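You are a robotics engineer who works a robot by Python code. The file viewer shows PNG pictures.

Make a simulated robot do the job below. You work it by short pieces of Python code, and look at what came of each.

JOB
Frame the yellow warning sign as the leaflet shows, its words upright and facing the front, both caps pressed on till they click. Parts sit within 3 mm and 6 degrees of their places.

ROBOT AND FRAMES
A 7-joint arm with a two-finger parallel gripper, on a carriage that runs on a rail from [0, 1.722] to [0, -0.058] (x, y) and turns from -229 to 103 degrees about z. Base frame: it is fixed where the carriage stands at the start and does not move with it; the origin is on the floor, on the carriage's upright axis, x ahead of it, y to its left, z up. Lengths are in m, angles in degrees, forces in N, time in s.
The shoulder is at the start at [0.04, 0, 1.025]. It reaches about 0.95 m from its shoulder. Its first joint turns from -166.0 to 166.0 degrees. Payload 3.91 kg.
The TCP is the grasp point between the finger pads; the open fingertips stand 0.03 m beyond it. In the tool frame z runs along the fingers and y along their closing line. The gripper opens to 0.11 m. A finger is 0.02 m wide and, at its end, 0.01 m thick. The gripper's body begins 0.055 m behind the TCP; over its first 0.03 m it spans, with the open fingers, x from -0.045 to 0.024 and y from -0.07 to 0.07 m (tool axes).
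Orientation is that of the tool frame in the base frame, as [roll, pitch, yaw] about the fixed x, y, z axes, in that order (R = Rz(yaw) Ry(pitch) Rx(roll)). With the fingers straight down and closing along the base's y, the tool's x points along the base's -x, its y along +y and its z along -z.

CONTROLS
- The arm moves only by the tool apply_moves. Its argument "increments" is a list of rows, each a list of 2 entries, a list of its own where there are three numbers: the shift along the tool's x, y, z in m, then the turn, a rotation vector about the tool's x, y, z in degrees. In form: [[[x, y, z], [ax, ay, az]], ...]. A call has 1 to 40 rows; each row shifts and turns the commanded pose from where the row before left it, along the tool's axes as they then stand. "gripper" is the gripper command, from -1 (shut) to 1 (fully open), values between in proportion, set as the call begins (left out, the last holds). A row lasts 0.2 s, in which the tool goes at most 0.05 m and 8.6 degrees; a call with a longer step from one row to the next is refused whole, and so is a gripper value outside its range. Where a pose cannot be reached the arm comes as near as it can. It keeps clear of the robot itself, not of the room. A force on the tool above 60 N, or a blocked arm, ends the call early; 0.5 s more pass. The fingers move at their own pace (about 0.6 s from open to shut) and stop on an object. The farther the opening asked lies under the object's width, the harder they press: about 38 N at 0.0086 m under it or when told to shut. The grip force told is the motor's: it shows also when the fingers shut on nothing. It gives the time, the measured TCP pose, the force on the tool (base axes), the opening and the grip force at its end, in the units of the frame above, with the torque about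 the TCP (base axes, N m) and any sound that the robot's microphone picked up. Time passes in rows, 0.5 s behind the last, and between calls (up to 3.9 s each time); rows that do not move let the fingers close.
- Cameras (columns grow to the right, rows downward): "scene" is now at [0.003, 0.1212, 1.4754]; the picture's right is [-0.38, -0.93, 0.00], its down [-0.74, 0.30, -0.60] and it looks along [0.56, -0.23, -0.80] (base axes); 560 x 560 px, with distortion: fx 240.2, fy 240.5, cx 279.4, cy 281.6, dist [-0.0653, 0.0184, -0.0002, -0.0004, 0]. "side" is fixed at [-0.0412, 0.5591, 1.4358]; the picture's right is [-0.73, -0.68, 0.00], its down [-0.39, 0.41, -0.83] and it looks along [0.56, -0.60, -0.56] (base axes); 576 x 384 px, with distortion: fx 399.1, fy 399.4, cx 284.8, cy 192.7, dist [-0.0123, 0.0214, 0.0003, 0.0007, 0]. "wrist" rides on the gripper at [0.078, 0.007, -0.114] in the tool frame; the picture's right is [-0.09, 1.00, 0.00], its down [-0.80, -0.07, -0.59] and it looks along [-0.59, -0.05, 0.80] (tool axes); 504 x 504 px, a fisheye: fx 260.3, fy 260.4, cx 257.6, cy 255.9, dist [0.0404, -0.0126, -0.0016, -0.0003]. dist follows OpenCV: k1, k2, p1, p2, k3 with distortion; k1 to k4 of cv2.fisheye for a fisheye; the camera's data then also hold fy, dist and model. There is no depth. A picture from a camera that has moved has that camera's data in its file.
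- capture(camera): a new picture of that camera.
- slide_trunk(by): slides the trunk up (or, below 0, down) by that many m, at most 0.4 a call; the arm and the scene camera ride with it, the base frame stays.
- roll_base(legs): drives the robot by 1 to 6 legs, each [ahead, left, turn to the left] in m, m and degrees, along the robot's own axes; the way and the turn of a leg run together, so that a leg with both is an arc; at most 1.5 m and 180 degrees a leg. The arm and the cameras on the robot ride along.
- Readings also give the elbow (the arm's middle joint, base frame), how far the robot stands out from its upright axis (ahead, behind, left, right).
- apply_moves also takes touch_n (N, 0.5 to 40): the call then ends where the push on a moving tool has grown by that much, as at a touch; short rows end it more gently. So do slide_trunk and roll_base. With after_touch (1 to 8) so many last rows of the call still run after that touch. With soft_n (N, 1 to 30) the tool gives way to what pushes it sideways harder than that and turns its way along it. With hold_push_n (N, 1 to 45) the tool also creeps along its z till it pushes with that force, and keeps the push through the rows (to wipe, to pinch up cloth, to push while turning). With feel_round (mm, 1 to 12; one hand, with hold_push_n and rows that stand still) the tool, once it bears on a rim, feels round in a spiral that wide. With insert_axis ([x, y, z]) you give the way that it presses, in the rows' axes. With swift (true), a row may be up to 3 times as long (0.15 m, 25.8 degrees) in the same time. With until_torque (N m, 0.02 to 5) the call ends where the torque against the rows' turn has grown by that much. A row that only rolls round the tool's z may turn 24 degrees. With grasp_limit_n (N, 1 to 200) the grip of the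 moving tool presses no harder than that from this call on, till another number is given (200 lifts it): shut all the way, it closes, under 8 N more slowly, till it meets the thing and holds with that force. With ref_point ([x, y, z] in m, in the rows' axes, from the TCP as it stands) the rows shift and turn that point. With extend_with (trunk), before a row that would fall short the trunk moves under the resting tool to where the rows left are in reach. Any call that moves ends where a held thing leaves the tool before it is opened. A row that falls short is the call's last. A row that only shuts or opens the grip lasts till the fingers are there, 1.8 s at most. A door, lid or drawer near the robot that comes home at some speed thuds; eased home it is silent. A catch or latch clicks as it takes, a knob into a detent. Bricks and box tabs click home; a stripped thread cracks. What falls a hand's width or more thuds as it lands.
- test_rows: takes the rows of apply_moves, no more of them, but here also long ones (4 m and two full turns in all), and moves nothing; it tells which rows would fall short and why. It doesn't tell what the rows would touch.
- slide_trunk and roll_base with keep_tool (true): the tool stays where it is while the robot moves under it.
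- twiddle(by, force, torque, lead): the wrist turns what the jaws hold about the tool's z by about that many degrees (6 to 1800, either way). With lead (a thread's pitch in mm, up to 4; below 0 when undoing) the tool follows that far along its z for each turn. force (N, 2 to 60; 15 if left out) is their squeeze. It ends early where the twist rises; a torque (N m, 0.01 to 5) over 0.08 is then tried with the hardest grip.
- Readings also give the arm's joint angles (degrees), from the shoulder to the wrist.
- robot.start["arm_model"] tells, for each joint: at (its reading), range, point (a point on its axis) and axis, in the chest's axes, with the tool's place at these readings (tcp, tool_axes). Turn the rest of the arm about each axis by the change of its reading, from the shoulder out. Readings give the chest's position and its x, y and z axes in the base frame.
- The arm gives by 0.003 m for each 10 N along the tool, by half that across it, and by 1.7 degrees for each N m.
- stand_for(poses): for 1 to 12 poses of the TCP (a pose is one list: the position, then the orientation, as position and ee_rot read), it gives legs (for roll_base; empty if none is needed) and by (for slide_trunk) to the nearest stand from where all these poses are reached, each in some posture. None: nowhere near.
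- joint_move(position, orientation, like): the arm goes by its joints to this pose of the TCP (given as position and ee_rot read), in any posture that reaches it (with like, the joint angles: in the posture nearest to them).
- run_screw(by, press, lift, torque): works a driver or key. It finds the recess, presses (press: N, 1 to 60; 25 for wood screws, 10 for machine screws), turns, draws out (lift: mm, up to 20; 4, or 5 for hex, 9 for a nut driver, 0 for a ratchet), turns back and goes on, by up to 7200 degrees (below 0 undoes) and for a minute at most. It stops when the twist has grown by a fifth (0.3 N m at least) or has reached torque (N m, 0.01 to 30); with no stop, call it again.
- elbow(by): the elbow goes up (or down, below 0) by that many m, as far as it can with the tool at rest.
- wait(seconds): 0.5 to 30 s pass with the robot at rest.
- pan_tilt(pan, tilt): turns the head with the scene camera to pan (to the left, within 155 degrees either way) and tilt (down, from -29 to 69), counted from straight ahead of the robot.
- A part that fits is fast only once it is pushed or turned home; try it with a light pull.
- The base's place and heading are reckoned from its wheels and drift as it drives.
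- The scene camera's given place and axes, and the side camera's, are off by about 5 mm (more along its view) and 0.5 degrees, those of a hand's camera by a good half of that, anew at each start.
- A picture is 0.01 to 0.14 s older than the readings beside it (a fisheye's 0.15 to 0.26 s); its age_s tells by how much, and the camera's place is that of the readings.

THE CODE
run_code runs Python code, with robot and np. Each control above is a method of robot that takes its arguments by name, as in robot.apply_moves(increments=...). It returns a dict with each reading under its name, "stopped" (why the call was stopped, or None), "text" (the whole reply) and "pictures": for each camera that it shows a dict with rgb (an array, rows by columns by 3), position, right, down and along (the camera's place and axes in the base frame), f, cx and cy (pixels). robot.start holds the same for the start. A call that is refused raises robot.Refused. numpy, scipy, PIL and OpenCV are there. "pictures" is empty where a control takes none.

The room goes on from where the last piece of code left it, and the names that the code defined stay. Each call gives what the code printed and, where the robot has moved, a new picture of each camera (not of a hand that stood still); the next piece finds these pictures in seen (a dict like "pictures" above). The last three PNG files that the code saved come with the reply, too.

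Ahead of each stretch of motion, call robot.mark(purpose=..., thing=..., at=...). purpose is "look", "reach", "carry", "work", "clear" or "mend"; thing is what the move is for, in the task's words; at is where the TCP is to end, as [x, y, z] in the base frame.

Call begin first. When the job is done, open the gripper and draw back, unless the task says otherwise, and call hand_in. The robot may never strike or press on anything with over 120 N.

Request:
begin()

```text
The code runs in /workdir/runs/start0.
clock: 0.0
position: [0.1994, -0.3944, 1.0877]
ee_rot: [-179.9, -0.1, -180.0]
contact_force: [0.3, -0.1, 1.0]
moment: [0.02, 0.02, 0.01]
gripper_width: 0.11
gripper_force: 0.1
joint angles: [65.2, 6.3, -3.1, 106.7, 0.4, 67.0, -68.4]
elbow: [0.0727, -0.0737, 1.4014]
trunk travel left (down, up): [-0.47, 0.12]
robot x, y, heading: [0.001, 0.0022, -0.2]
stands out: [0.25, 0.209, 1.932, 0.465]
chest position: [0.0005, -0.0002, 1.0251]
chest axes: [[1.0, 0.0, 0.0], [0.0, 1.0, 0.0], [0.0, 0.0, 1.0]]
head pan, tilt: [-22.2, 53.1]
at 0 s; pictures: scene, wrist, side
```

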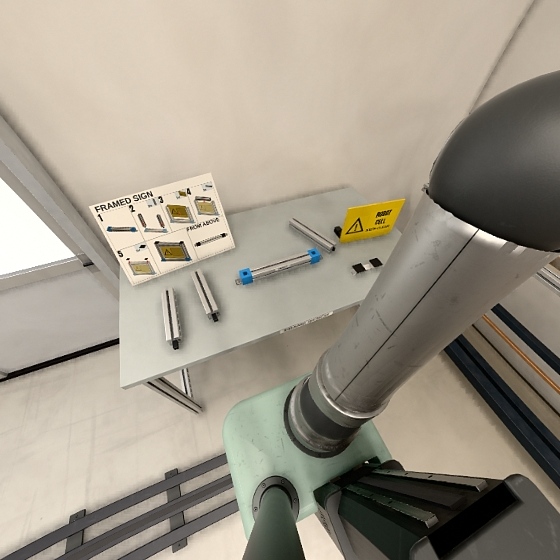

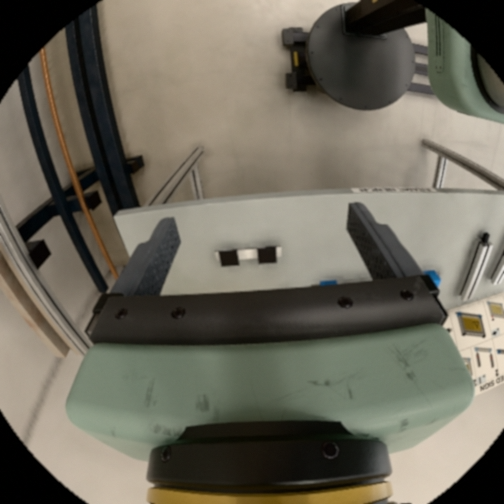

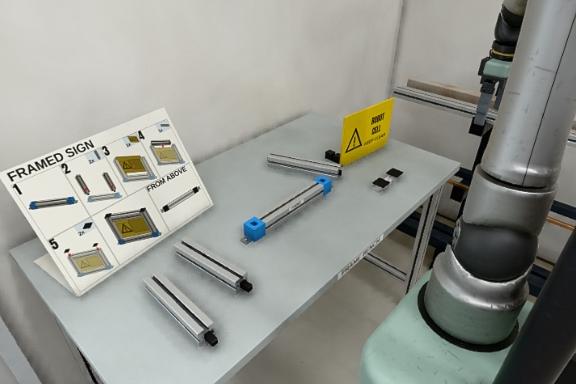

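```python
from PIL import Image
import cv2, json
S=robot.start
print(S.keys())
for k,v in S.items():
    if k not in('pictures',): print(k, v)
for n,p in S['pictures'].items():
    print(n,{k:(v if k!='rgb' else v.shape) for k,v in p.items()})
def crop(p,box,sc,name):
    rgb=p['rgb'] if isinstance(p,dict) else p
    im=Image.fromarray(np.asarray(rgb).astype(np.uint8)).crop(box)
    im=im.resize((int(im.width*sc),int(im.height*sc)),Image.LANCZOS); im.save(name)
P=S['pictures']
crop(P['side'],(0,100,230,300),5,'a.png')
crop(P['scene'],(80,165,245,295),7,'b.png')
crop(P['side'],(220,85,420,255),6,'c.png')
```

```text
dict_keys(['stopped', 'text', 'clock', 'position', 'ee_rot', 'contact_force', 'moment', 'gripper_width', 'gripper_force', 'joint angles', 'elbow', 'trunk travel left (down, up)', 'robot x, y, heading', 'stands out', 'chest position', 'chest axes', 'head pan, tilt', 'pictures', 'arm_model'])
stopped None
text clock: 0.0
position: [0.1994, -0.3944, 1.0877]
ee_rot: [-179.9, -0.1, -180.0]
contact_force: [0.3, -0.1, 1.0]
moment: [0.02, 0.02, 0.01]
gripper_width: 0.11
gripper_force: 0.1
joint angles: [65.2, 6.3, -3.1, 106.7, 0.4, 67.0, -68.4]
elbow: [0.0727, -0.0737, 1.4014]
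trunk travel left (down, up): [-0.47, 0.12]
robot x, y, heading: [0.001, 0.0022, -0.2]
stands out: [0.25, 0.209, 1.932, 0.465]
chest position: [0.0005, -0.0002, 1.0251]
chest axes: [[1.0, 0.0, 0.0], [0.0, 1.0, 0.0], [0.0, 0.0, 1.0]]
head pan, tilt: [-22.2, 53.1]
clock 0.0
position [0.1994, -0.3944, 1.0877]
ee_rot [-179.9, -0.1, -180.0]
contact_force [0.3, -0.1, 1.0]
moment [0.02, 0.02, 0.01]
gripper_width 0.11
gripper_force 0.1
joint angles [65.2, 6.3, -3.1, 106.7, 0.4, 67.0, -68.4]
elbow [0.0727, -0.0737, 1.4014]
trunk travel left (down, up) [-0.47, 0.12]
robot x, y, heading [0.001, 0.0022, -0.2]
stands out [0.25, 0.209, 1.932, 0.465]
chest position [0.0005, -0.0002, 1.0251]
chest axes [[1.0, 0.0, 0.0], [0.0, 1.0, 0.0], [0.0, 0.0, 1.0]]
head pan, tilt [-22.2, 53.1]
arm_model {'at': [65.15, 6.34, -3.09, 106.69, 0.37, 66.98, -68.36], 'range': [[-164.0, 164.0], [-84.0, 118.0], [-147.0, 147.0], [2.0, 147.0], [-164.0, 164.0], [-115.0, 115.0], [-172.0, 172.0]], 'point': [[0.04, 0.0, -0.16], [0.04, 0.0, 0.0], [0.0453, -0.0114, 0.1133], [0.0715, -0.073, 0.3735], [0.1163, -0.1852, 0.3633], [0.1994, -0.3946, 0.2675], [0.1994, -0.3946, 0.1975]], 'axis': [[0.0, 0.0, -1.0], [0.9074, 0.4202, 0.0], [0.0464, -0.1002, 0.9939], [0.9286, 0.371, -0.006], [0.3393, -0.8556, -0.391], [0.9296, 0.3687, -0.0001], [0.0, -0.0001, -1.0]], 'slides': [False, False, False, False, False, False, False], 'tcp': [0.1994, -0.3946, 0.0625], 'tool_axes': [[-1.0, 0.0001, 0.0], [0.0001, 1.0, -0.0001], [0.0, -0.0001, -1.0]]}
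scene {'position': array([0.003 , 0.1212, 1.4754]), 'right': array([-0.3785, -0.9256,  0.    ]), 'down': array([-0.7399,  0.3026, -0.6008]), 'along': array([ 0.5561, -0.2274, -0.7994]), 'f': 240.2, 'cx': 279.4, 'cy': 281.6, 'fy': 240.5, 'dist': array([-0.0653,  0.0184, -0.0002, -0.0004,  0.    ]), 'model': 'radial', 'age_s': 0.046, 'rgb': (560, 560, 3)}
wrist {'position': array([ 0.122 , -0.386 ,  1.2008]), 'right': array([8.840e-02, 9.961e-01, 9.000e-04]), 'down': array([ 0.8012, -0.0717,  0.5941]), 'along': array([ 0.5918, -0.0517, -0.8044]), 'f': 260.3, 'cx': 257.6, 'cy': 255.9, 'fy': 260.4, 'dist': array([ 0.0404, -0.0126, -0.0016, -0.0003]), 'model': 'fisheye', 'age_s': 0.221, 'rgb': (504, 504, 3)}
side {'position': array([-0.0412,  0.5591,  1.4358]), 'right': array([-0.7309, -0.6825,  0.    ]), 'down': array([-0.3855,  0.4129, -0.8252]), 'along': array([ 0.5631, -0.6032, -0.5649]), 'f': 399.1, 'cx': 284.8, 'cy': 192.7, 'fy': 399.4, 'dist': array([-0.0123,  0.0214,  0.0003,  0.0007,  0.    ]), 'model': 'radial', 'age_s': 0.04, 'rgb': (384, 576, 3)}
at 0 s; pictures: a.png, b.png, c.png
```

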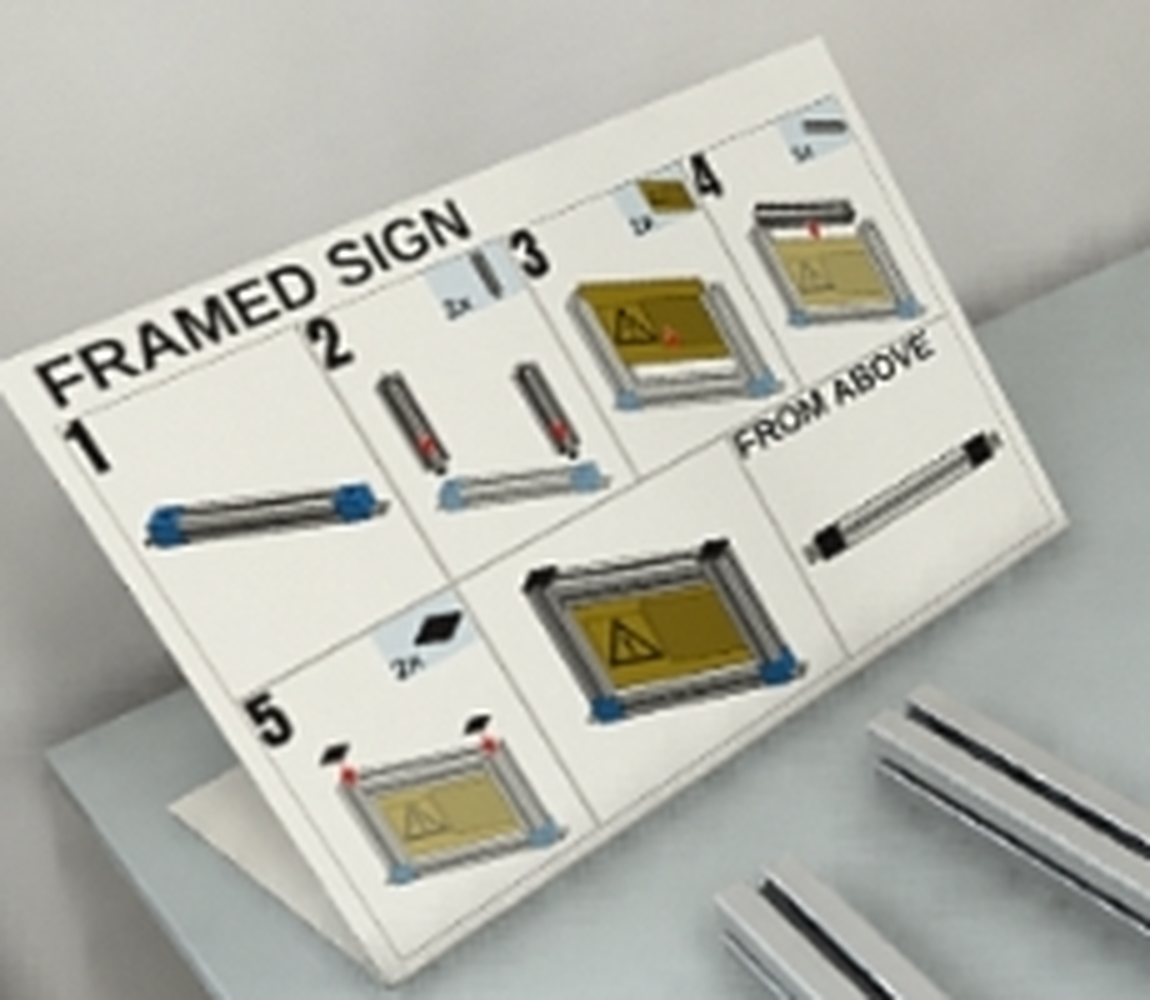

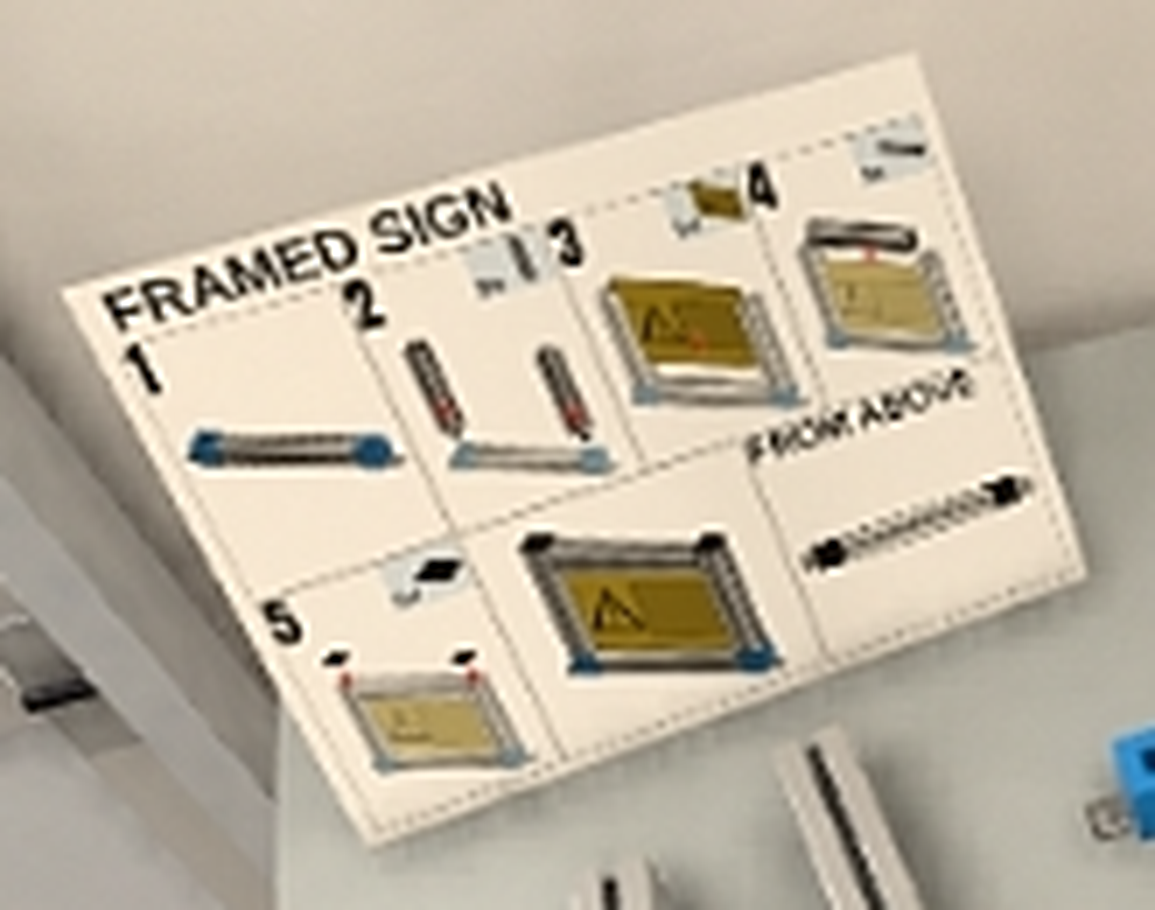

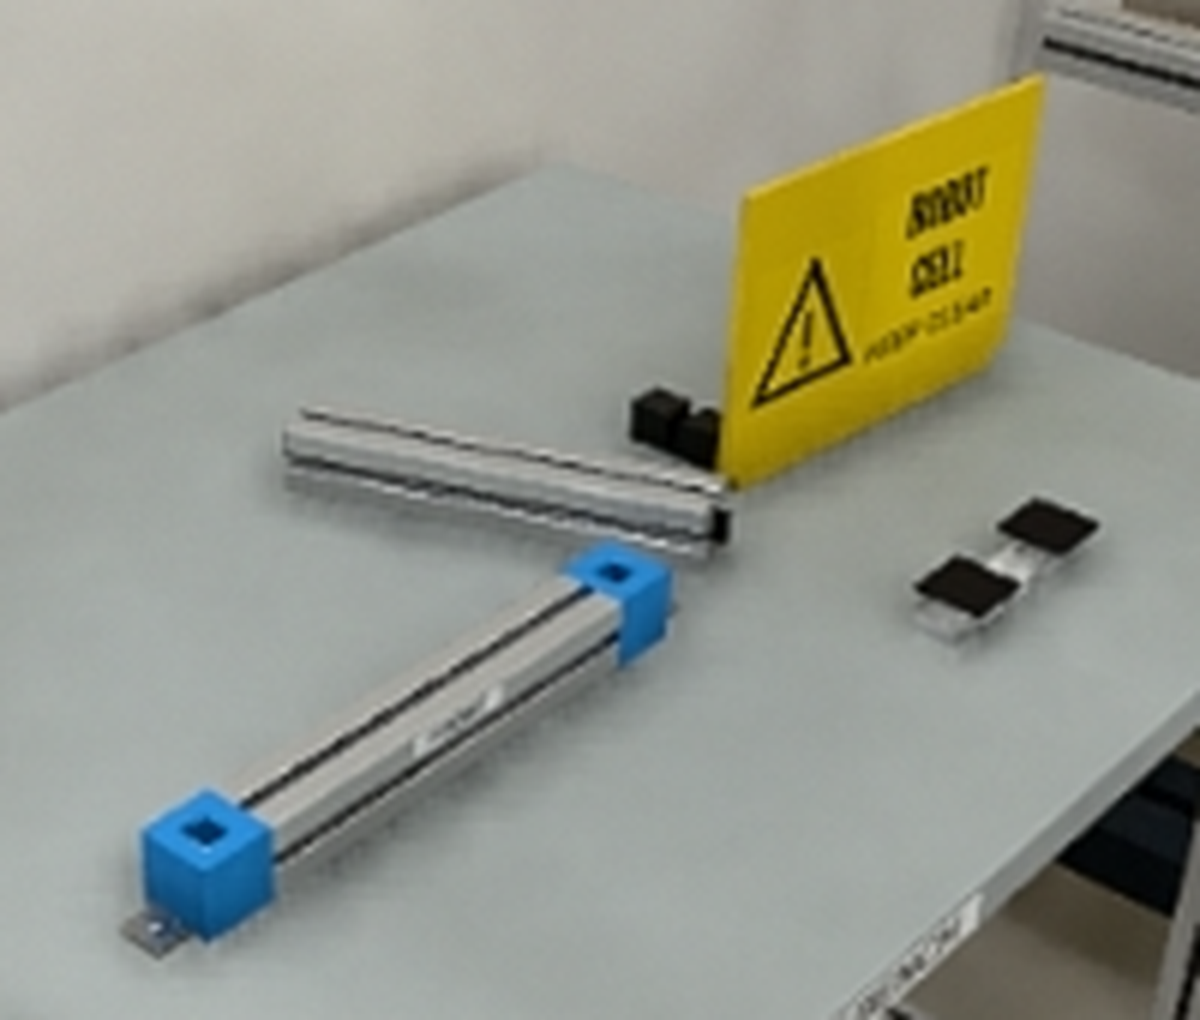

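```python
from scipy.spatial.transform import Rotation as Rot
def avgcap(cam,n=8):
    acc=None
    for i in range(n):
        r=robot.capture(camera=cam); p=r['pictures'][cam]
        acc=p['rgb'].astype(float) if acc is None else acc+p['rgb']
    p=dict(p); p['rgb']=acc/n
    return p
def Kof(p): return np.array([[p['f'],0,p['cx']],[0,p['fy'],p['cy']],[0,0,1.]])
def Rof(p):
    R=np.array([p['right'],p['down'],p['along']]).T
    u,s,vt=np.linalg.svd(R); return u@vt
def ray(p,uv):
    uv=np.array(uv,float).reshape(-1,1,2)
    if p['model']=='fisheye': n=cv2.fisheye.undistortPoints(uv,Kof(p),np.array(p['dist'],float))
    else: n=cv2.undistortPointsIter(uv,Kof(p),np.array(p['dist'],float),None,None,(3,100,1e-9))
    n=n.reshape(-1,2); d=np.c_[n,np.ones(len(n))]@Rof(p).T
    return np.squeeze(d/np.linalg.norm(d,axis=1,keepdims=True))
def proj(p,X):
    X=np.array(X,float).reshape(-1,3); Xc=(X-np.array(p['position']))@Rof(p)
    if p['model']=='fisheye': uv,_=cv2.fisheye.projectPoints(Xc.reshape(-1,1,3),np.zeros(3),np.zeros(3),Kof(p),np.array(p['dist'],float))
    else: uv,_=cv2.projectPoints(Xc,np.zeros(3),np.zeros(3),Kof(p),np.array(p['dist'],float))
    return np.squeeze(uv.reshape(-1,2))
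def onz(p,uv,z):
    d=np.atleast_2d(ray(p,uv)); o=np.array(p['position'])
    return np.squeeze(o+d*((z-o[2])/d[:,2:3]))
def tri(*obs):
    A=np.zeros((3,3));b=np.zeros(3)
    for p,uv in obs:
        d=ray(p,uv);M=np.eye(3)-np.outer(d,d);A+=M;b+=M@np.array(p['position'])
    X=np.linalg.solve(A,b)
    return X,[np.round(proj(p,X)-np.array(uv),2) for p,uv in obs]
from PIL import ImageDraw
def gcrop(p,box,sc,name,step=10,pts=None,lines=None,gamma=1.0,grid=True):
    rgb=np.asarray(p['rgb'] if isinstance(p,dict) else p,float)
    rgb=255*(rgb/255)**gamma
    im=Image.fromarray(np.clip(rgb+.5,0,255).astype(np.uint8)).crop(box)
    im=im.resize((int(im.width*sc),int(im.height*sc)),Image.BICUBIC)
    d=ImageDraw.Draw(im)
    f=lambda u,v:((u-box[0]+.5)*sc,(v-box[1]+.5)*sc)
    if grid:
        for u in range(-(-box[0]//step)*step,box[2],step):
            x,_=f(u,0); d.line([(x,0),(x,8)],fill=(255,0,0)); d.text((x+2,8),str(u),fill=(255,0,0))
            for v in range(-(-box[1]//step)*step,box[3],step):
                x,y=f(u,v); d.ellipse([x-1,y-1,x+1,y+1],fill=(255,0,0))
        for v in range(-(-box[1]//step)*step,box[3],step):
            _,y=f(0,v); d.line([(0,y),(8,y)],fill=(255,0,0)); d.text((10,y-5),str(v),fill=(255,0,0))
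    if pts is not None:
        for u,v in np.array(pts).reshape(-1,2):
            x,y=f(u,v); d.line([(x-5,y),(x+5,y)],fill=(0,255,0)); d.line([(x,y-5),(x,y+5)],fill=(0,255,0))
    if lines is not None:
        for L in lines:
            d.line([f(*q) for q in L],fill=(255,0,255))
    im.save(name)
np.set_printoptions(precision=4,suppress=True,linewidth=150)
r=robot.capture(camera='side'); print(r['text'])
sc0=avgcap('scene'); sd0=avgcap('side'); wr0=avgcap('wrist')
gcrop(sc0,(225,190,415,300),6,'a.png')
gcrop(sc0,(150,260,240,360),10,'b.png')
gcrop(sd0,(130,205,280,355),7,'c.png')
print(robot.capture(camera='side')['text'])
```

```text
taken
taken
at 0 s; pictures: a.png, b.png, c.png
```

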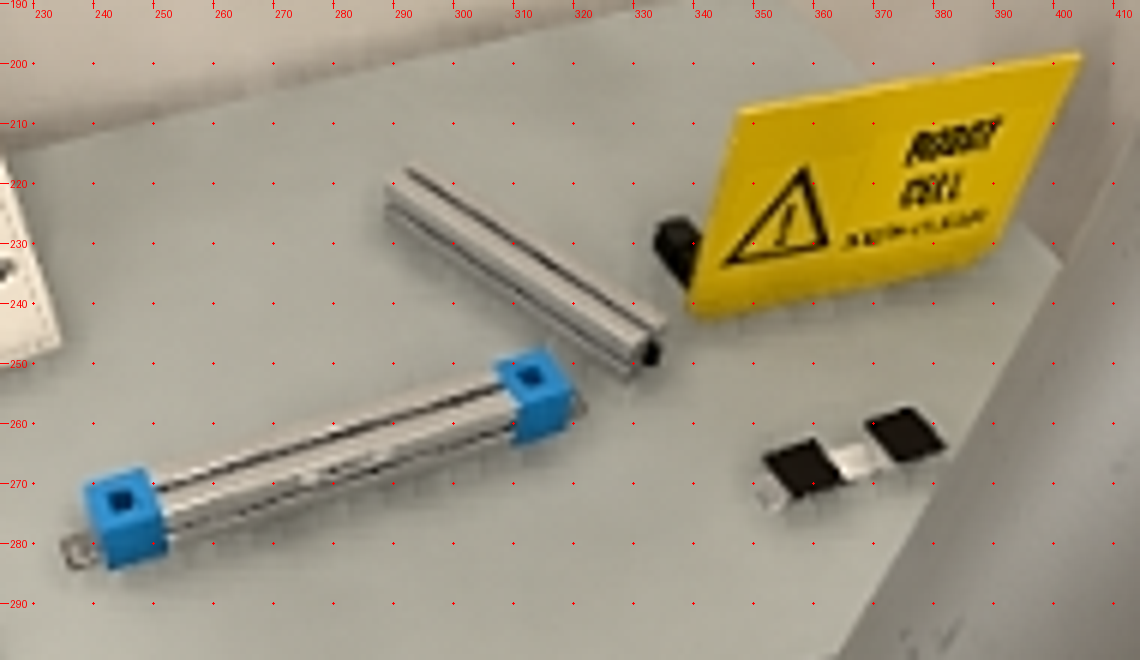

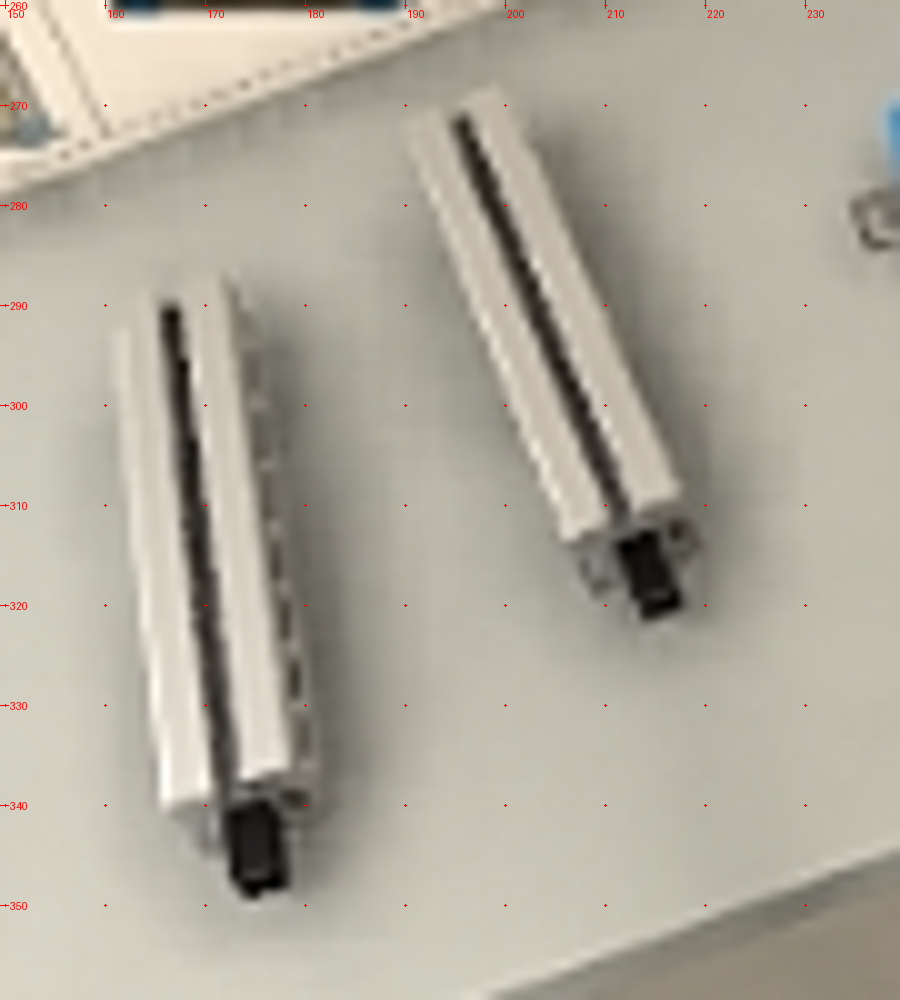

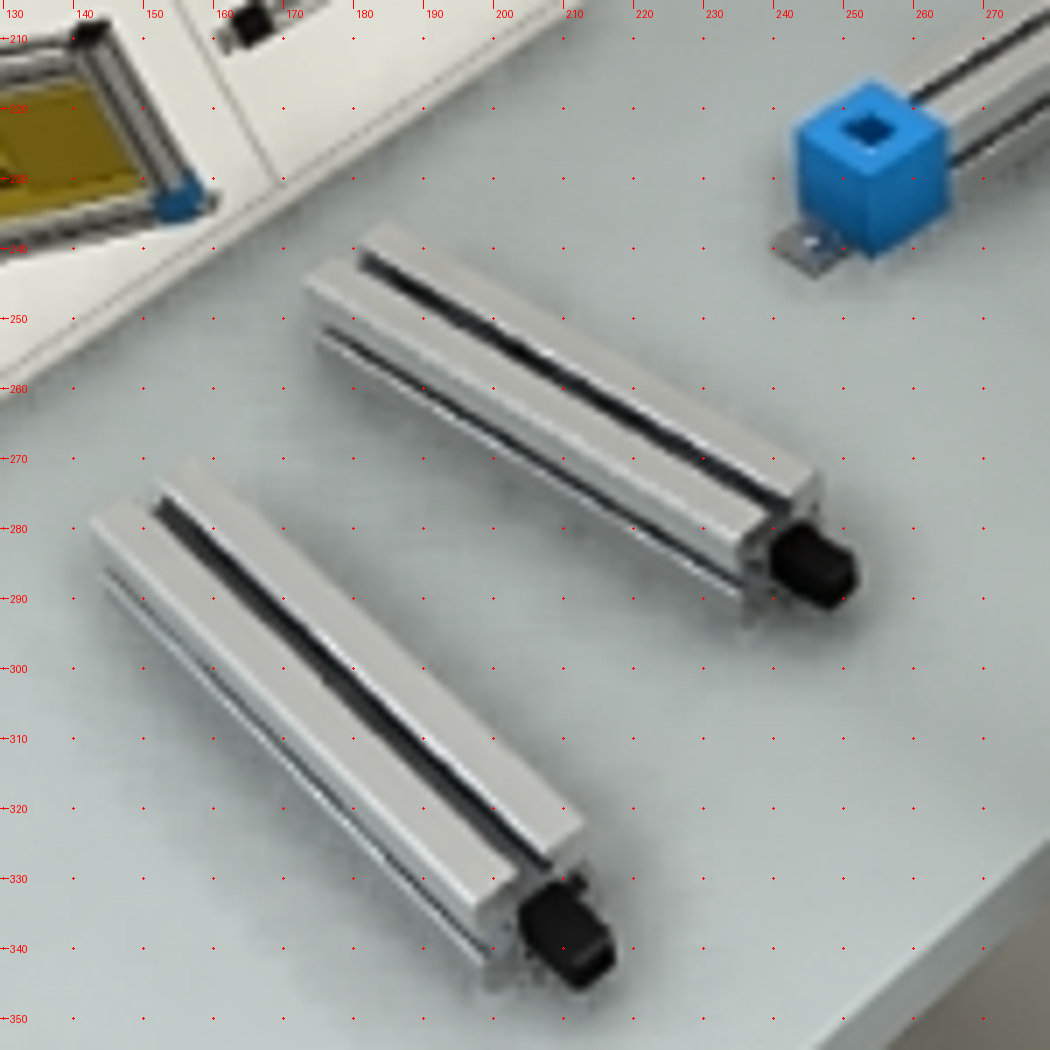

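```python
gcrop(sd0,(255,135,355,205),11,'a.png')
gcrop(sd0,(320,90,415,200),10,'b.png')
gcrop(wr0,(200,225,350,300),8,'c.png',gamma=0.8)
```

```text
at 0 s; pictures: a.png, b.png, c.png
```

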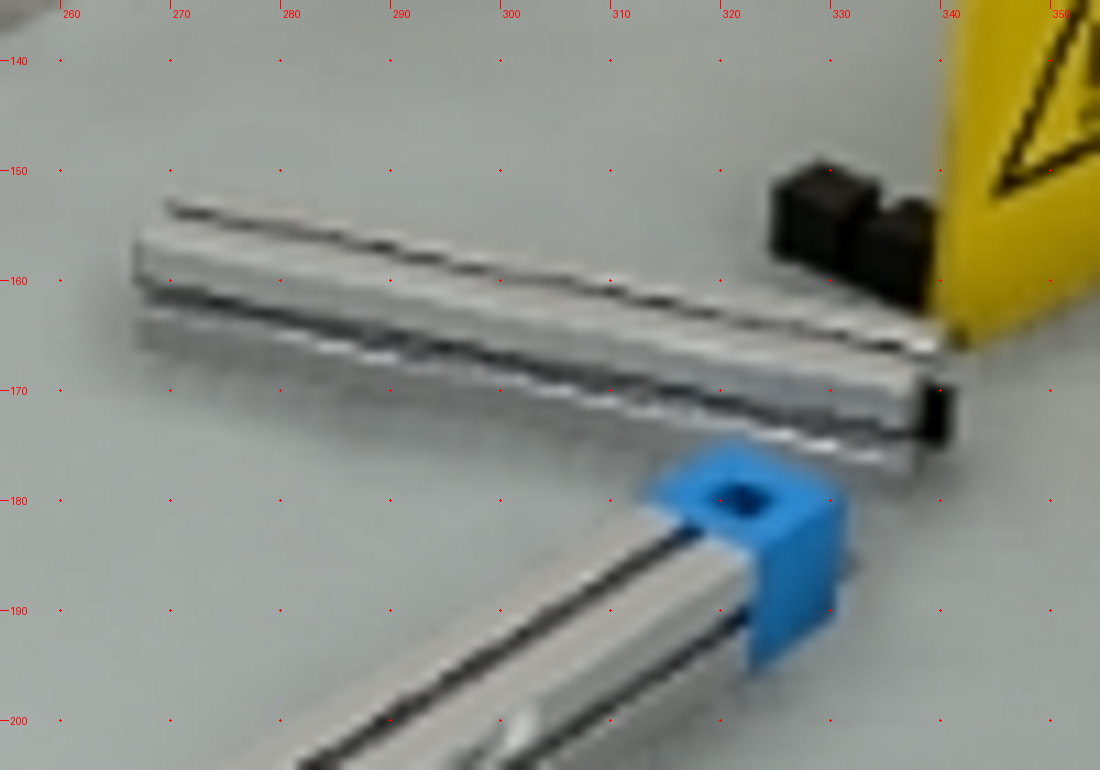

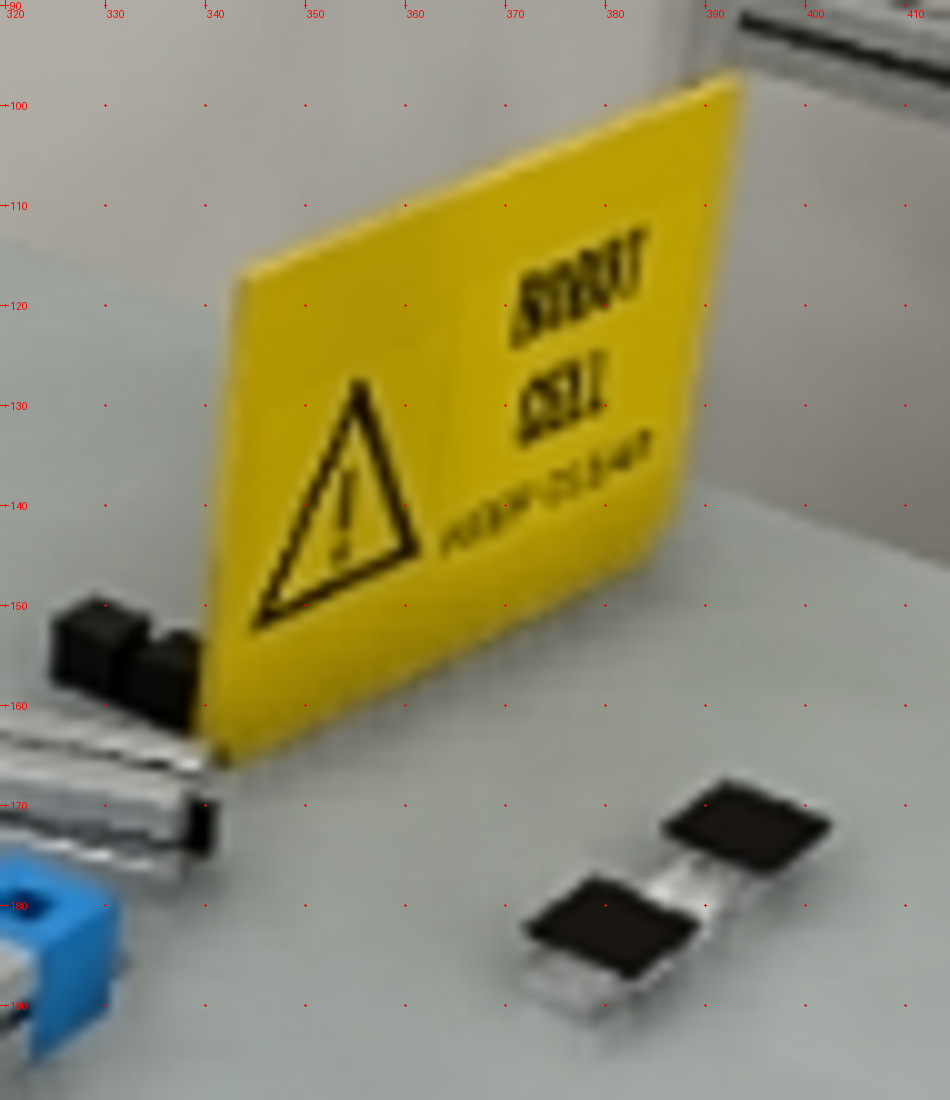

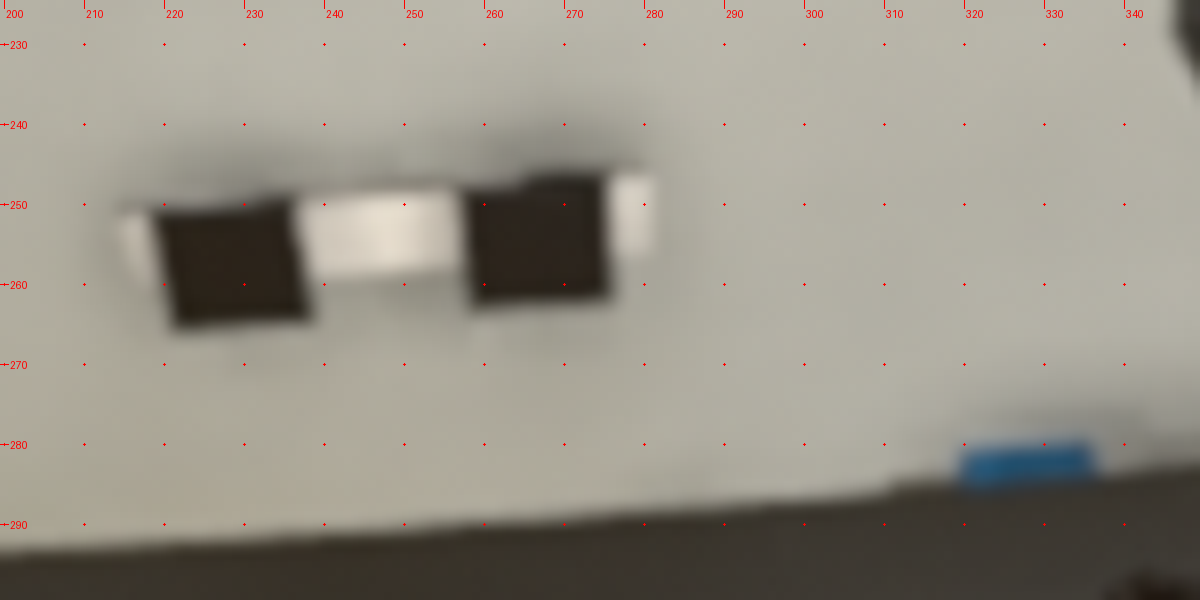

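```python
obs={
'holeL':((244.67,272.83),(253.64,222.93)),
'holeR':((312.83,252.17),(321.8,179.8)),
'signTL':((347.5,207.5),(343.5,116.7)),
'signTR':((404.7,198.3),(393.6,96.7)),
'cap1':((358.2,267.5),(380.7,182.2)),
'cap2':((375.3,262.0),(394.1,172.1)),
'railF':((292.5,217.8),(269.8,153.3)),
'railN':((333.7,245.3),(339.7,167.0)),
'pA_far':((195.2,270.8),(180.9,241.2)),
'pA_near':((211.8,311.2),(241.2,277.6)),
'pA_nearL':((205.9,313.3),(235.2,282.0)),
'pA_nearR':((217.6,309.0),(246.6,272.6)),
'pB_far':((166.2,289.5),(152.2,275.9)),
'pB_near':((172.0,338.2),(206.2,328.6)),
'pB_nearL':((165.7,340.2),(197.6,334.3)),
'pB_nearR':((178.6,336.3),(212.8,322.0)),
'pA_tip':((215.6,319.8),(249.5,287.6)),
'pB_tip':((175.6,347.6),(214.0,341.8)),
'screwL':((237.6,281.1),(245.5,239.3)),
}
W={}
for k,(a,b) in obs.items():
    X,e=tri((sc0,a),(sd0,b)); W[k]=X; print(k,X,e)
print(tri((sc0,obs['cap1'][0]),(sd0,obs['cap1'][1]),(wr0,(266.75,254.5))))
print(tri((sc0,obs['cap2'][0]),(sd0,obs['cap2'][1]),(wr0,(228.75,257.75))))
n=np.linalg.norm
for a,b in [('holeL','holeR'),('signTL','signTR'),('railF','railN'),('pA_far','pA_near'),('pB_far','pB_near'),('pA_nearL','pA_nearR'),('pB_nearL','pB_nearR'),('cap1','cap2')]:
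    print(a,b,n(W[a]-W[b]),W[a]-W[b])
gcrop(sd0,(0,100,230,300),5,'a.png',grid=False)
gcrop(sd0,(0,0,576,384),2,'b.png',step=50)
gcrop(sc0,(0,0,560,560),2,'c.png',step=50)
```

```text
holeL [0.5615 0.0299 0.7954] [array([-0.05, -0.11]), array([0.12, 0.13])]
holeR [ 0.5599 -0.247   0.7969] [array([-0.13, -0.28]), array([0.28, 0.3 ])]
signTL [ 0.6038 -0.3973  0.9359] [array([-0.22, -0.56]), array([0.45, 0.57])]
signTR [ 0.5714 -0.6395  0.9397] [array([-0.37, -0.87]), array([0.74, 0.81])]
cap1 [ 0.4383 -0.3824  0.7779] [array([-0.22, -0.39]), array([0.43, 0.36])]
cap2 [ 0.4378 -0.4616  0.7779] [array([-0.34, -0.58]), array([0.66, 0.53])]
railF [ 0.7933 -0.2643  0.79  ] [array([-0.28, -0.68]), array([0.6 , 0.78])]
railN [ 0.564  -0.3427  0.7969] [array([-0.26, -0.55]), array([0.55, 0.56])]
pA_far [0.6414 0.197  0.7936] [array([0.02, 0.03]), array([-0.03, -0.04])]
pA_near [0.4466 0.1771 0.7945] [array([0.2 , 0.42]), array([-0.47, -0.51])]
pA_nearL [0.4439 0.1964 0.7979] [array([0.2 , 0.42]), array([-0.48, -0.52])]
pA_nearR [0.45   0.1577 0.7922] [array([0.11, 0.22]), array([-0.25, -0.27])]
pB_far [0.5916 0.3072 0.7957] [array([0.22, 0.42]), array([-0.48, -0.58])]
pB_near [0.3966 0.3114 0.797 ] [array([0.34, 0.72]), array([-0.86, -0.95])]
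pB_nearL [0.3975 0.3304 0.7973] [array([0.27, 0.58]), array([-0.7 , -0.77])]
pB_nearR [0.3989 0.2925 0.7946] [array([0.09, 0.19]), array([-0.22, -0.24])]
pA_tip [0.423  0.1744 0.7772] [array([0.03, 0.05]), array([-0.06, -0.07])]
pB_tip [0.375  0.3115 0.7757] [array([0.15, 0.33]), array([-0.41, -0.43])]
screwL [0.5609 0.0615 0.7613] [array([0.01, 0.01]), array([-0.01, -0.01])]
(array([ 0.444 , -0.3937,  0.7664]), [array([ 0.65, -0.32]), array([0.31, 1.37]), array([0.66, 1.62])])
(array([ 0.4435, -0.4735,  0.7672]), [array([ 0.43, -0.62]), array([0.5 , 1.33]), array([0.6 , 1.14])])
holeL holeR 0.27690066096340177 [ 0.0016  0.2769 -0.0016]
signTL signTR 0.24439117302868354 [ 0.0325  0.2422 -0.0038]
railF railN 0.24247970377126615 [ 0.2294  0.0784 -0.0069]
pA_far pA_near 0.19580014835707202 [ 0.1948  0.0199 -0.001 ]
pB_far pB_near 0.19505576306842268 [ 0.195  -0.0042 -0.0013]
pA_nearL pA_nearR 0.039567092341991884 [-0.006   0.0387  0.0057]
pB_nearL pB_nearR 0.037990554798792674 [-0.0014  0.0379  0.0027]
cap1 cap2 0.07921117936943974 [0.0005 0.0792 0.    ]
at 0 s; pictures: a.png, b.png, c.png
```

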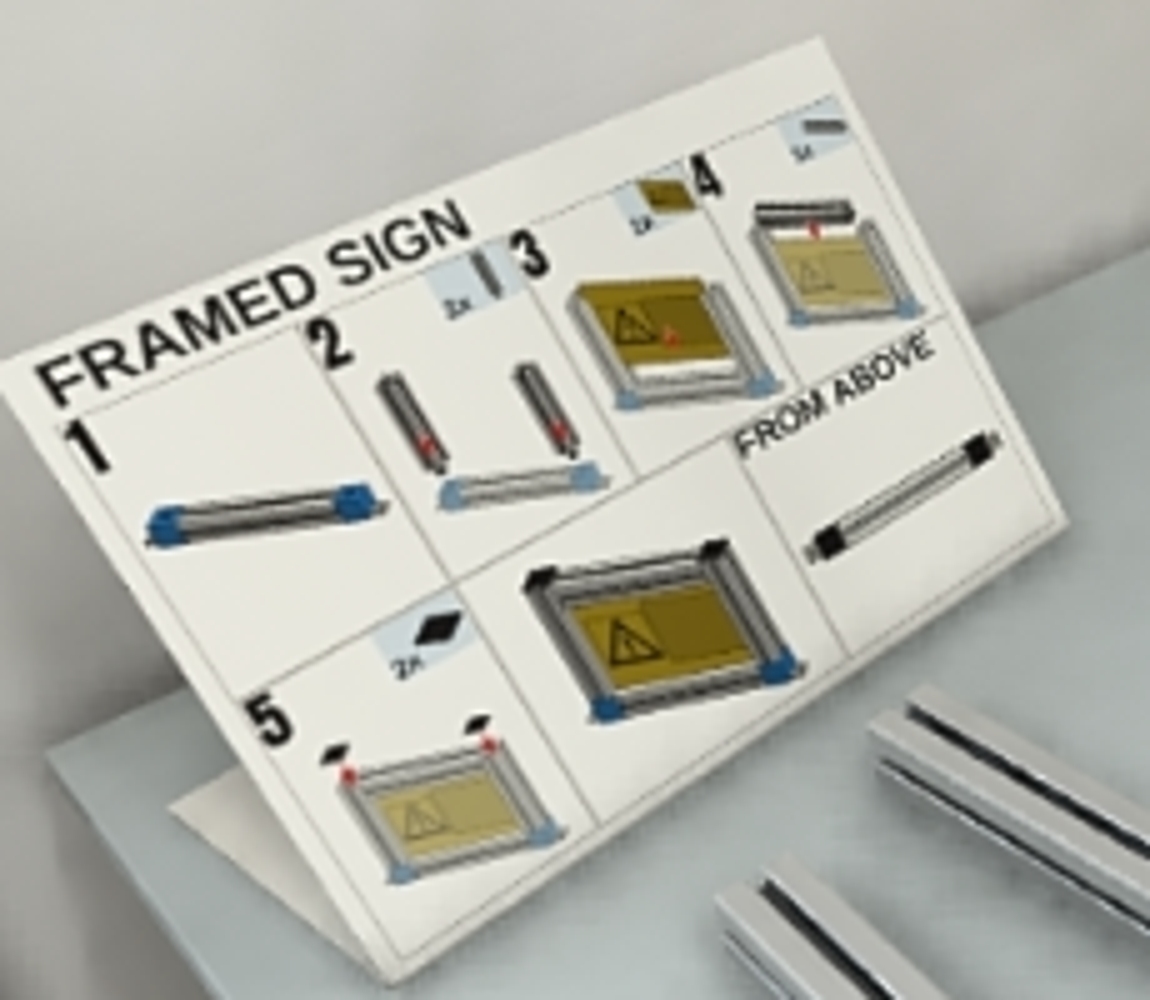

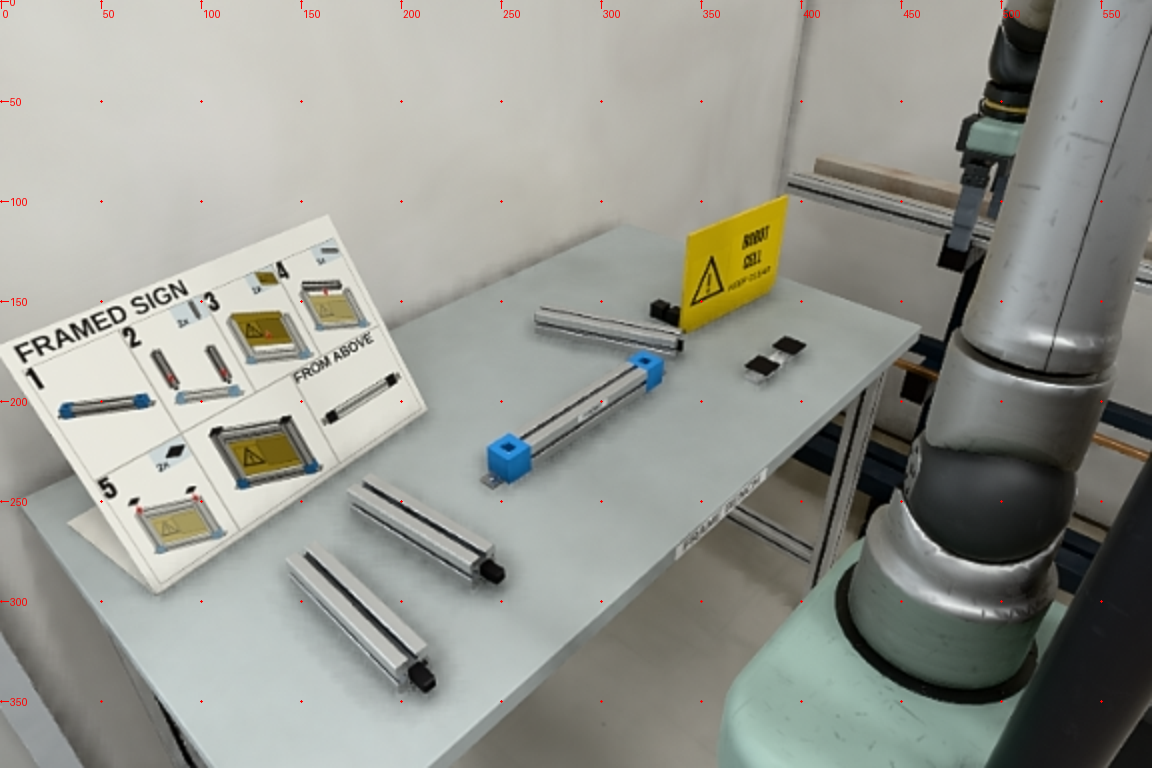

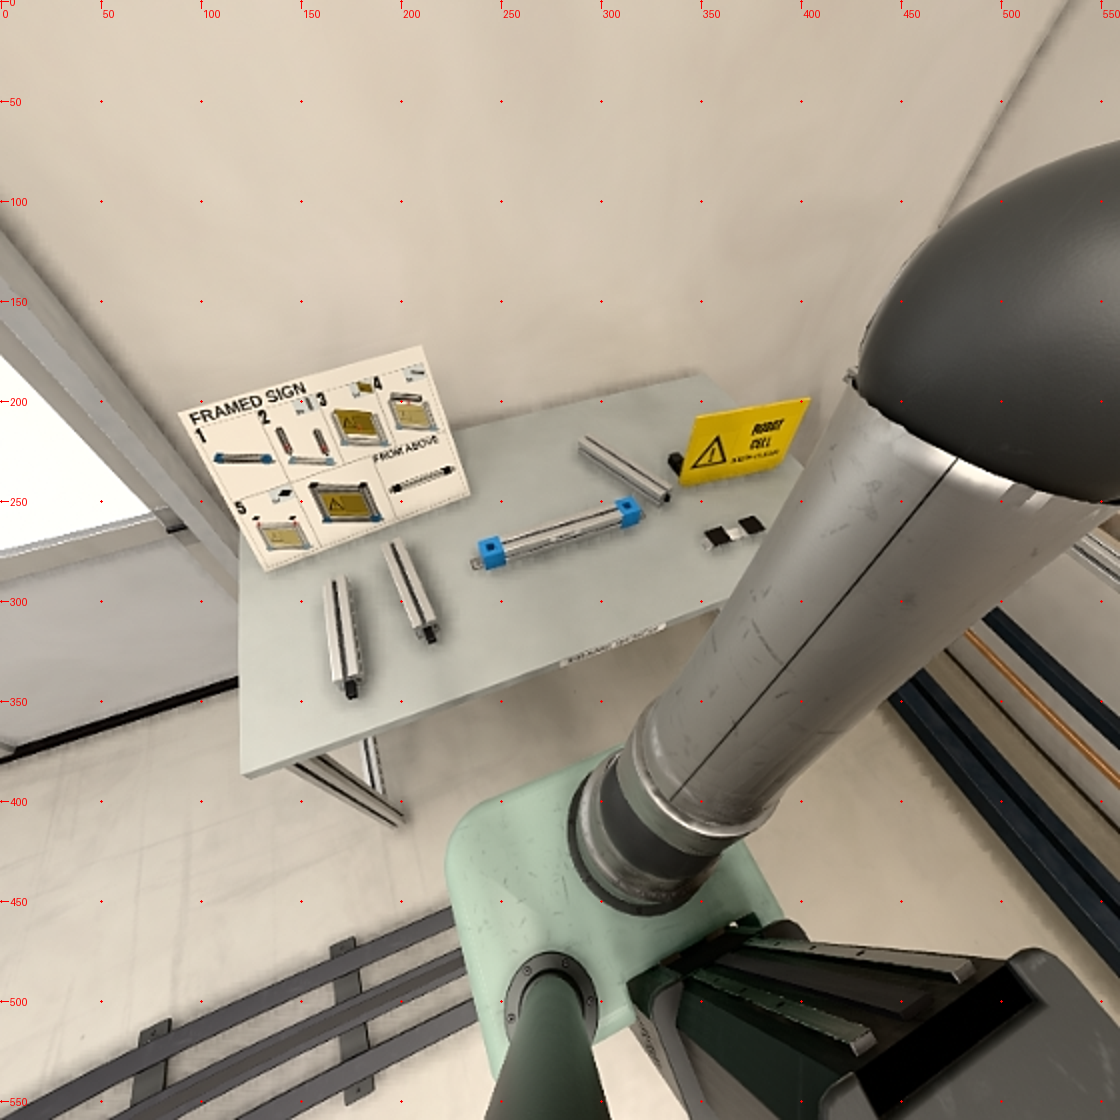

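```python
for k,(a,b) in {'leafBR':((234.5,247),(213,204.5)),'leafBL':((132.5,285.5),(78,297)),'leafTR':((210.5,172.2),(163.7,107)),'tabFR':((349,186),(311.5,112))}.items():
    print(k,tri((sc0,a),(sd0,b)))
print(onz(sd0,(459.5,163.5),0.75),onz(sc0,(120.5,387),0.75),onz(sc0,(89,206),0.99))
from scipy.spatial.transform import Slerp, RotationSpline
from scipy.interpolate import CubicSpline, PchipInterpolator
state={}
def upd(r):
    state['p']=np.array(r['position'],float); state['R']=Rot.from_euler('xyz',r['ee_rot'],degrees=True).as_matrix(); state['r']=r
    return r
upd(S)
def Rz(a): return Rot.from_euler('z',a,degrees=True).as_matrix()
def Ry(a): return Rot.from_euler('y',a,degrees=True).as_matrix()
def Rx(a): return Rot.from_euler('x',a,degrees=True).as_matrix()
RD=np.diag([-1.,1,-1])
def rows_from(poses,p0=None,R0=None):
    p=state['p'] if p0 is None else p0; R=state['R'] if R0 is None else R0
    rows=[]
    for q,Q in poses:
        rows.append([[float(x) for x in R.T@(np.array(q)-p)],[float(x) for x in Rot.from_matrix(R.T@Q).as_rotvec(degrees=True)]])
        p=np.array(q);R=Q
    return rows
def path(wps,v=0.04,w=7.0,p0=None,R0=None,blend=0.04,acc=0.35,vend=0.0):
    """smooth path through waypoints (corners rounded); returns poses per row"""
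    p0=state['p'] if p0 is None else p0; R0=state['R'] if R0 is None else R0
    Ps=[np.array(p0,float)]+[np.array(a,float) for a,b in wps]; Rs=[R0]+[b for a,b in wps]
    T=[0]
    for i in range(1,len(Ps)):
        T.append(T[-1]+max(n(Ps[i]-Ps[i-1])/v,np.degrees(Rot.from_matrix(Rs[i-1].T@Rs[i]).magnitude())/w,1e-3))
    T=np.array(T); sl=Slerp(T,Rot.from_matrix(np.array(Rs))); Ps=np.array(Ps)
    lin=lambda t:(np.array([np.interp(t,T,Ps[:,k]) for k in range(3)]),sl(np.clip(t,0,T[-1])))
    def at(t):
        for i in range(1,len(T)-1):
            b=min(blend/v,(T[i]-T[i-1])/2,(T[i+1]-T[i])/2)
            if abs(t-T[i])<b:
                u=(t-T[i]+b)/(2*b); A=lin(T[i]-b);B=lin(T[i]);C=lin(T[i]+b)
                pp=(1-u)**2*A[0]+2*u*(1-u)*B[0]+u*u*C[0]
                rv=(1-u)**2*(B[1].inv()*A[1]).as_rotvec()+u*u*(B[1].inv()*C[1]).as_rotvec()
                return pp,(B[1]*Rot.from_rotvec(rv)).as_matrix()
        a,b=lin(t); return a,b.as_matrix()
    L=T[-1]; vm=min(1,np.sqrt(L*acc)); ta=vm/acc; tt=L/vm+ta
    N=max(1,int(np.ceil(tt)))
    def s(t):
        if t<ta: return .5*acc*t*t
        if t>tt-ta: return L-.5*acc*(tt-t)**2
        return .5*acc*ta*ta+vm*(t-ta)
    return [at(s(tt*(i+1)/N)) for i in range(N)]
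def brief(r):
    print(r['text'])
def go(wps,v=0.04,w=7.0,blend=0.04,acc=0.35,still=0,**kw):
    rows=rows_from(path(wps,v,w,blend=blend,acc=acc))+[[[0,0,0],[0,0,0]]]*still
    assert len(rows)<=40,len(rows)
    r=upd(robot.apply_moves(increments=rows,**kw)); print('rows',len(rows)); brief(r)
    print('err',state['p']-np.array(wps[-1][0]),Rot.from_matrix(state['R']@wps[-1][1].T).as_rotvec(degrees=True))
    return r
def test(wps,**k):
    r=robot.test_rows(increments=rows_from(wps)); print(r['text']); return r
a=35
RgA=Rz(5.8)@Ry(a)@RD
print(RgA)
Rins=Ry(-90)@Ry(a)@RD
print(Rins)
gA=np.array([0.55,0.187,0.786])
wp=[(np.array([0.46,-0.1,1.02]),Rz(3)@Ry(15)@RD),(gA-0.12*RgA[:,2],RgA),(gA,RgA),(gA+[0,0,.1],RgA),(np.array([0.55,0.0,0.99]),Ry(-50)@RgA),(np.array([0.55,-0.25,0.96]),Rins),(np.array([0.55,-0.25,0.89]),Rins)]
r=test(wp); print(r.keys())
```

```text
leafBR (array([0.7399, 0.0235, 0.7611]), [array([-0.09, -0.2 ]), array([0.19, 0.25])])
leafBL (array([0.6935, 0.4369, 0.7568]), [array([0.22, 0.41]), array([-0.5 , -0.61])])
leafTR (array([0.8967, 0.0353, 1.0156]), [array([-0.18, -0.44]), array([0.31, 0.54])])
tabFR (array([ 0.9545, -0.6738,  0.7645]), [array([-0.1, -0.3]), array([0.23, 0.32])])
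[ 0.3275 -0.7085  0.75  ] [0.3272 0.4896 0.75  ] [0.8968 0.473  0.99  ]
[[-0.815  -0.1011 -0.5706]
 [-0.0828  0.9949 -0.058 ]
 [ 0.5736  0.     -0.8192]]
[[-0.5736  0.      0.8192]
 [ 0.      1.      0.    ]
 [-0.8192  0.     -0.5736]]
every row is in reach
dict_keys(['stopped', 'text', 'every row is in reach', 'pictures'])
at 0 s; pictures: scene, wrist, side
```

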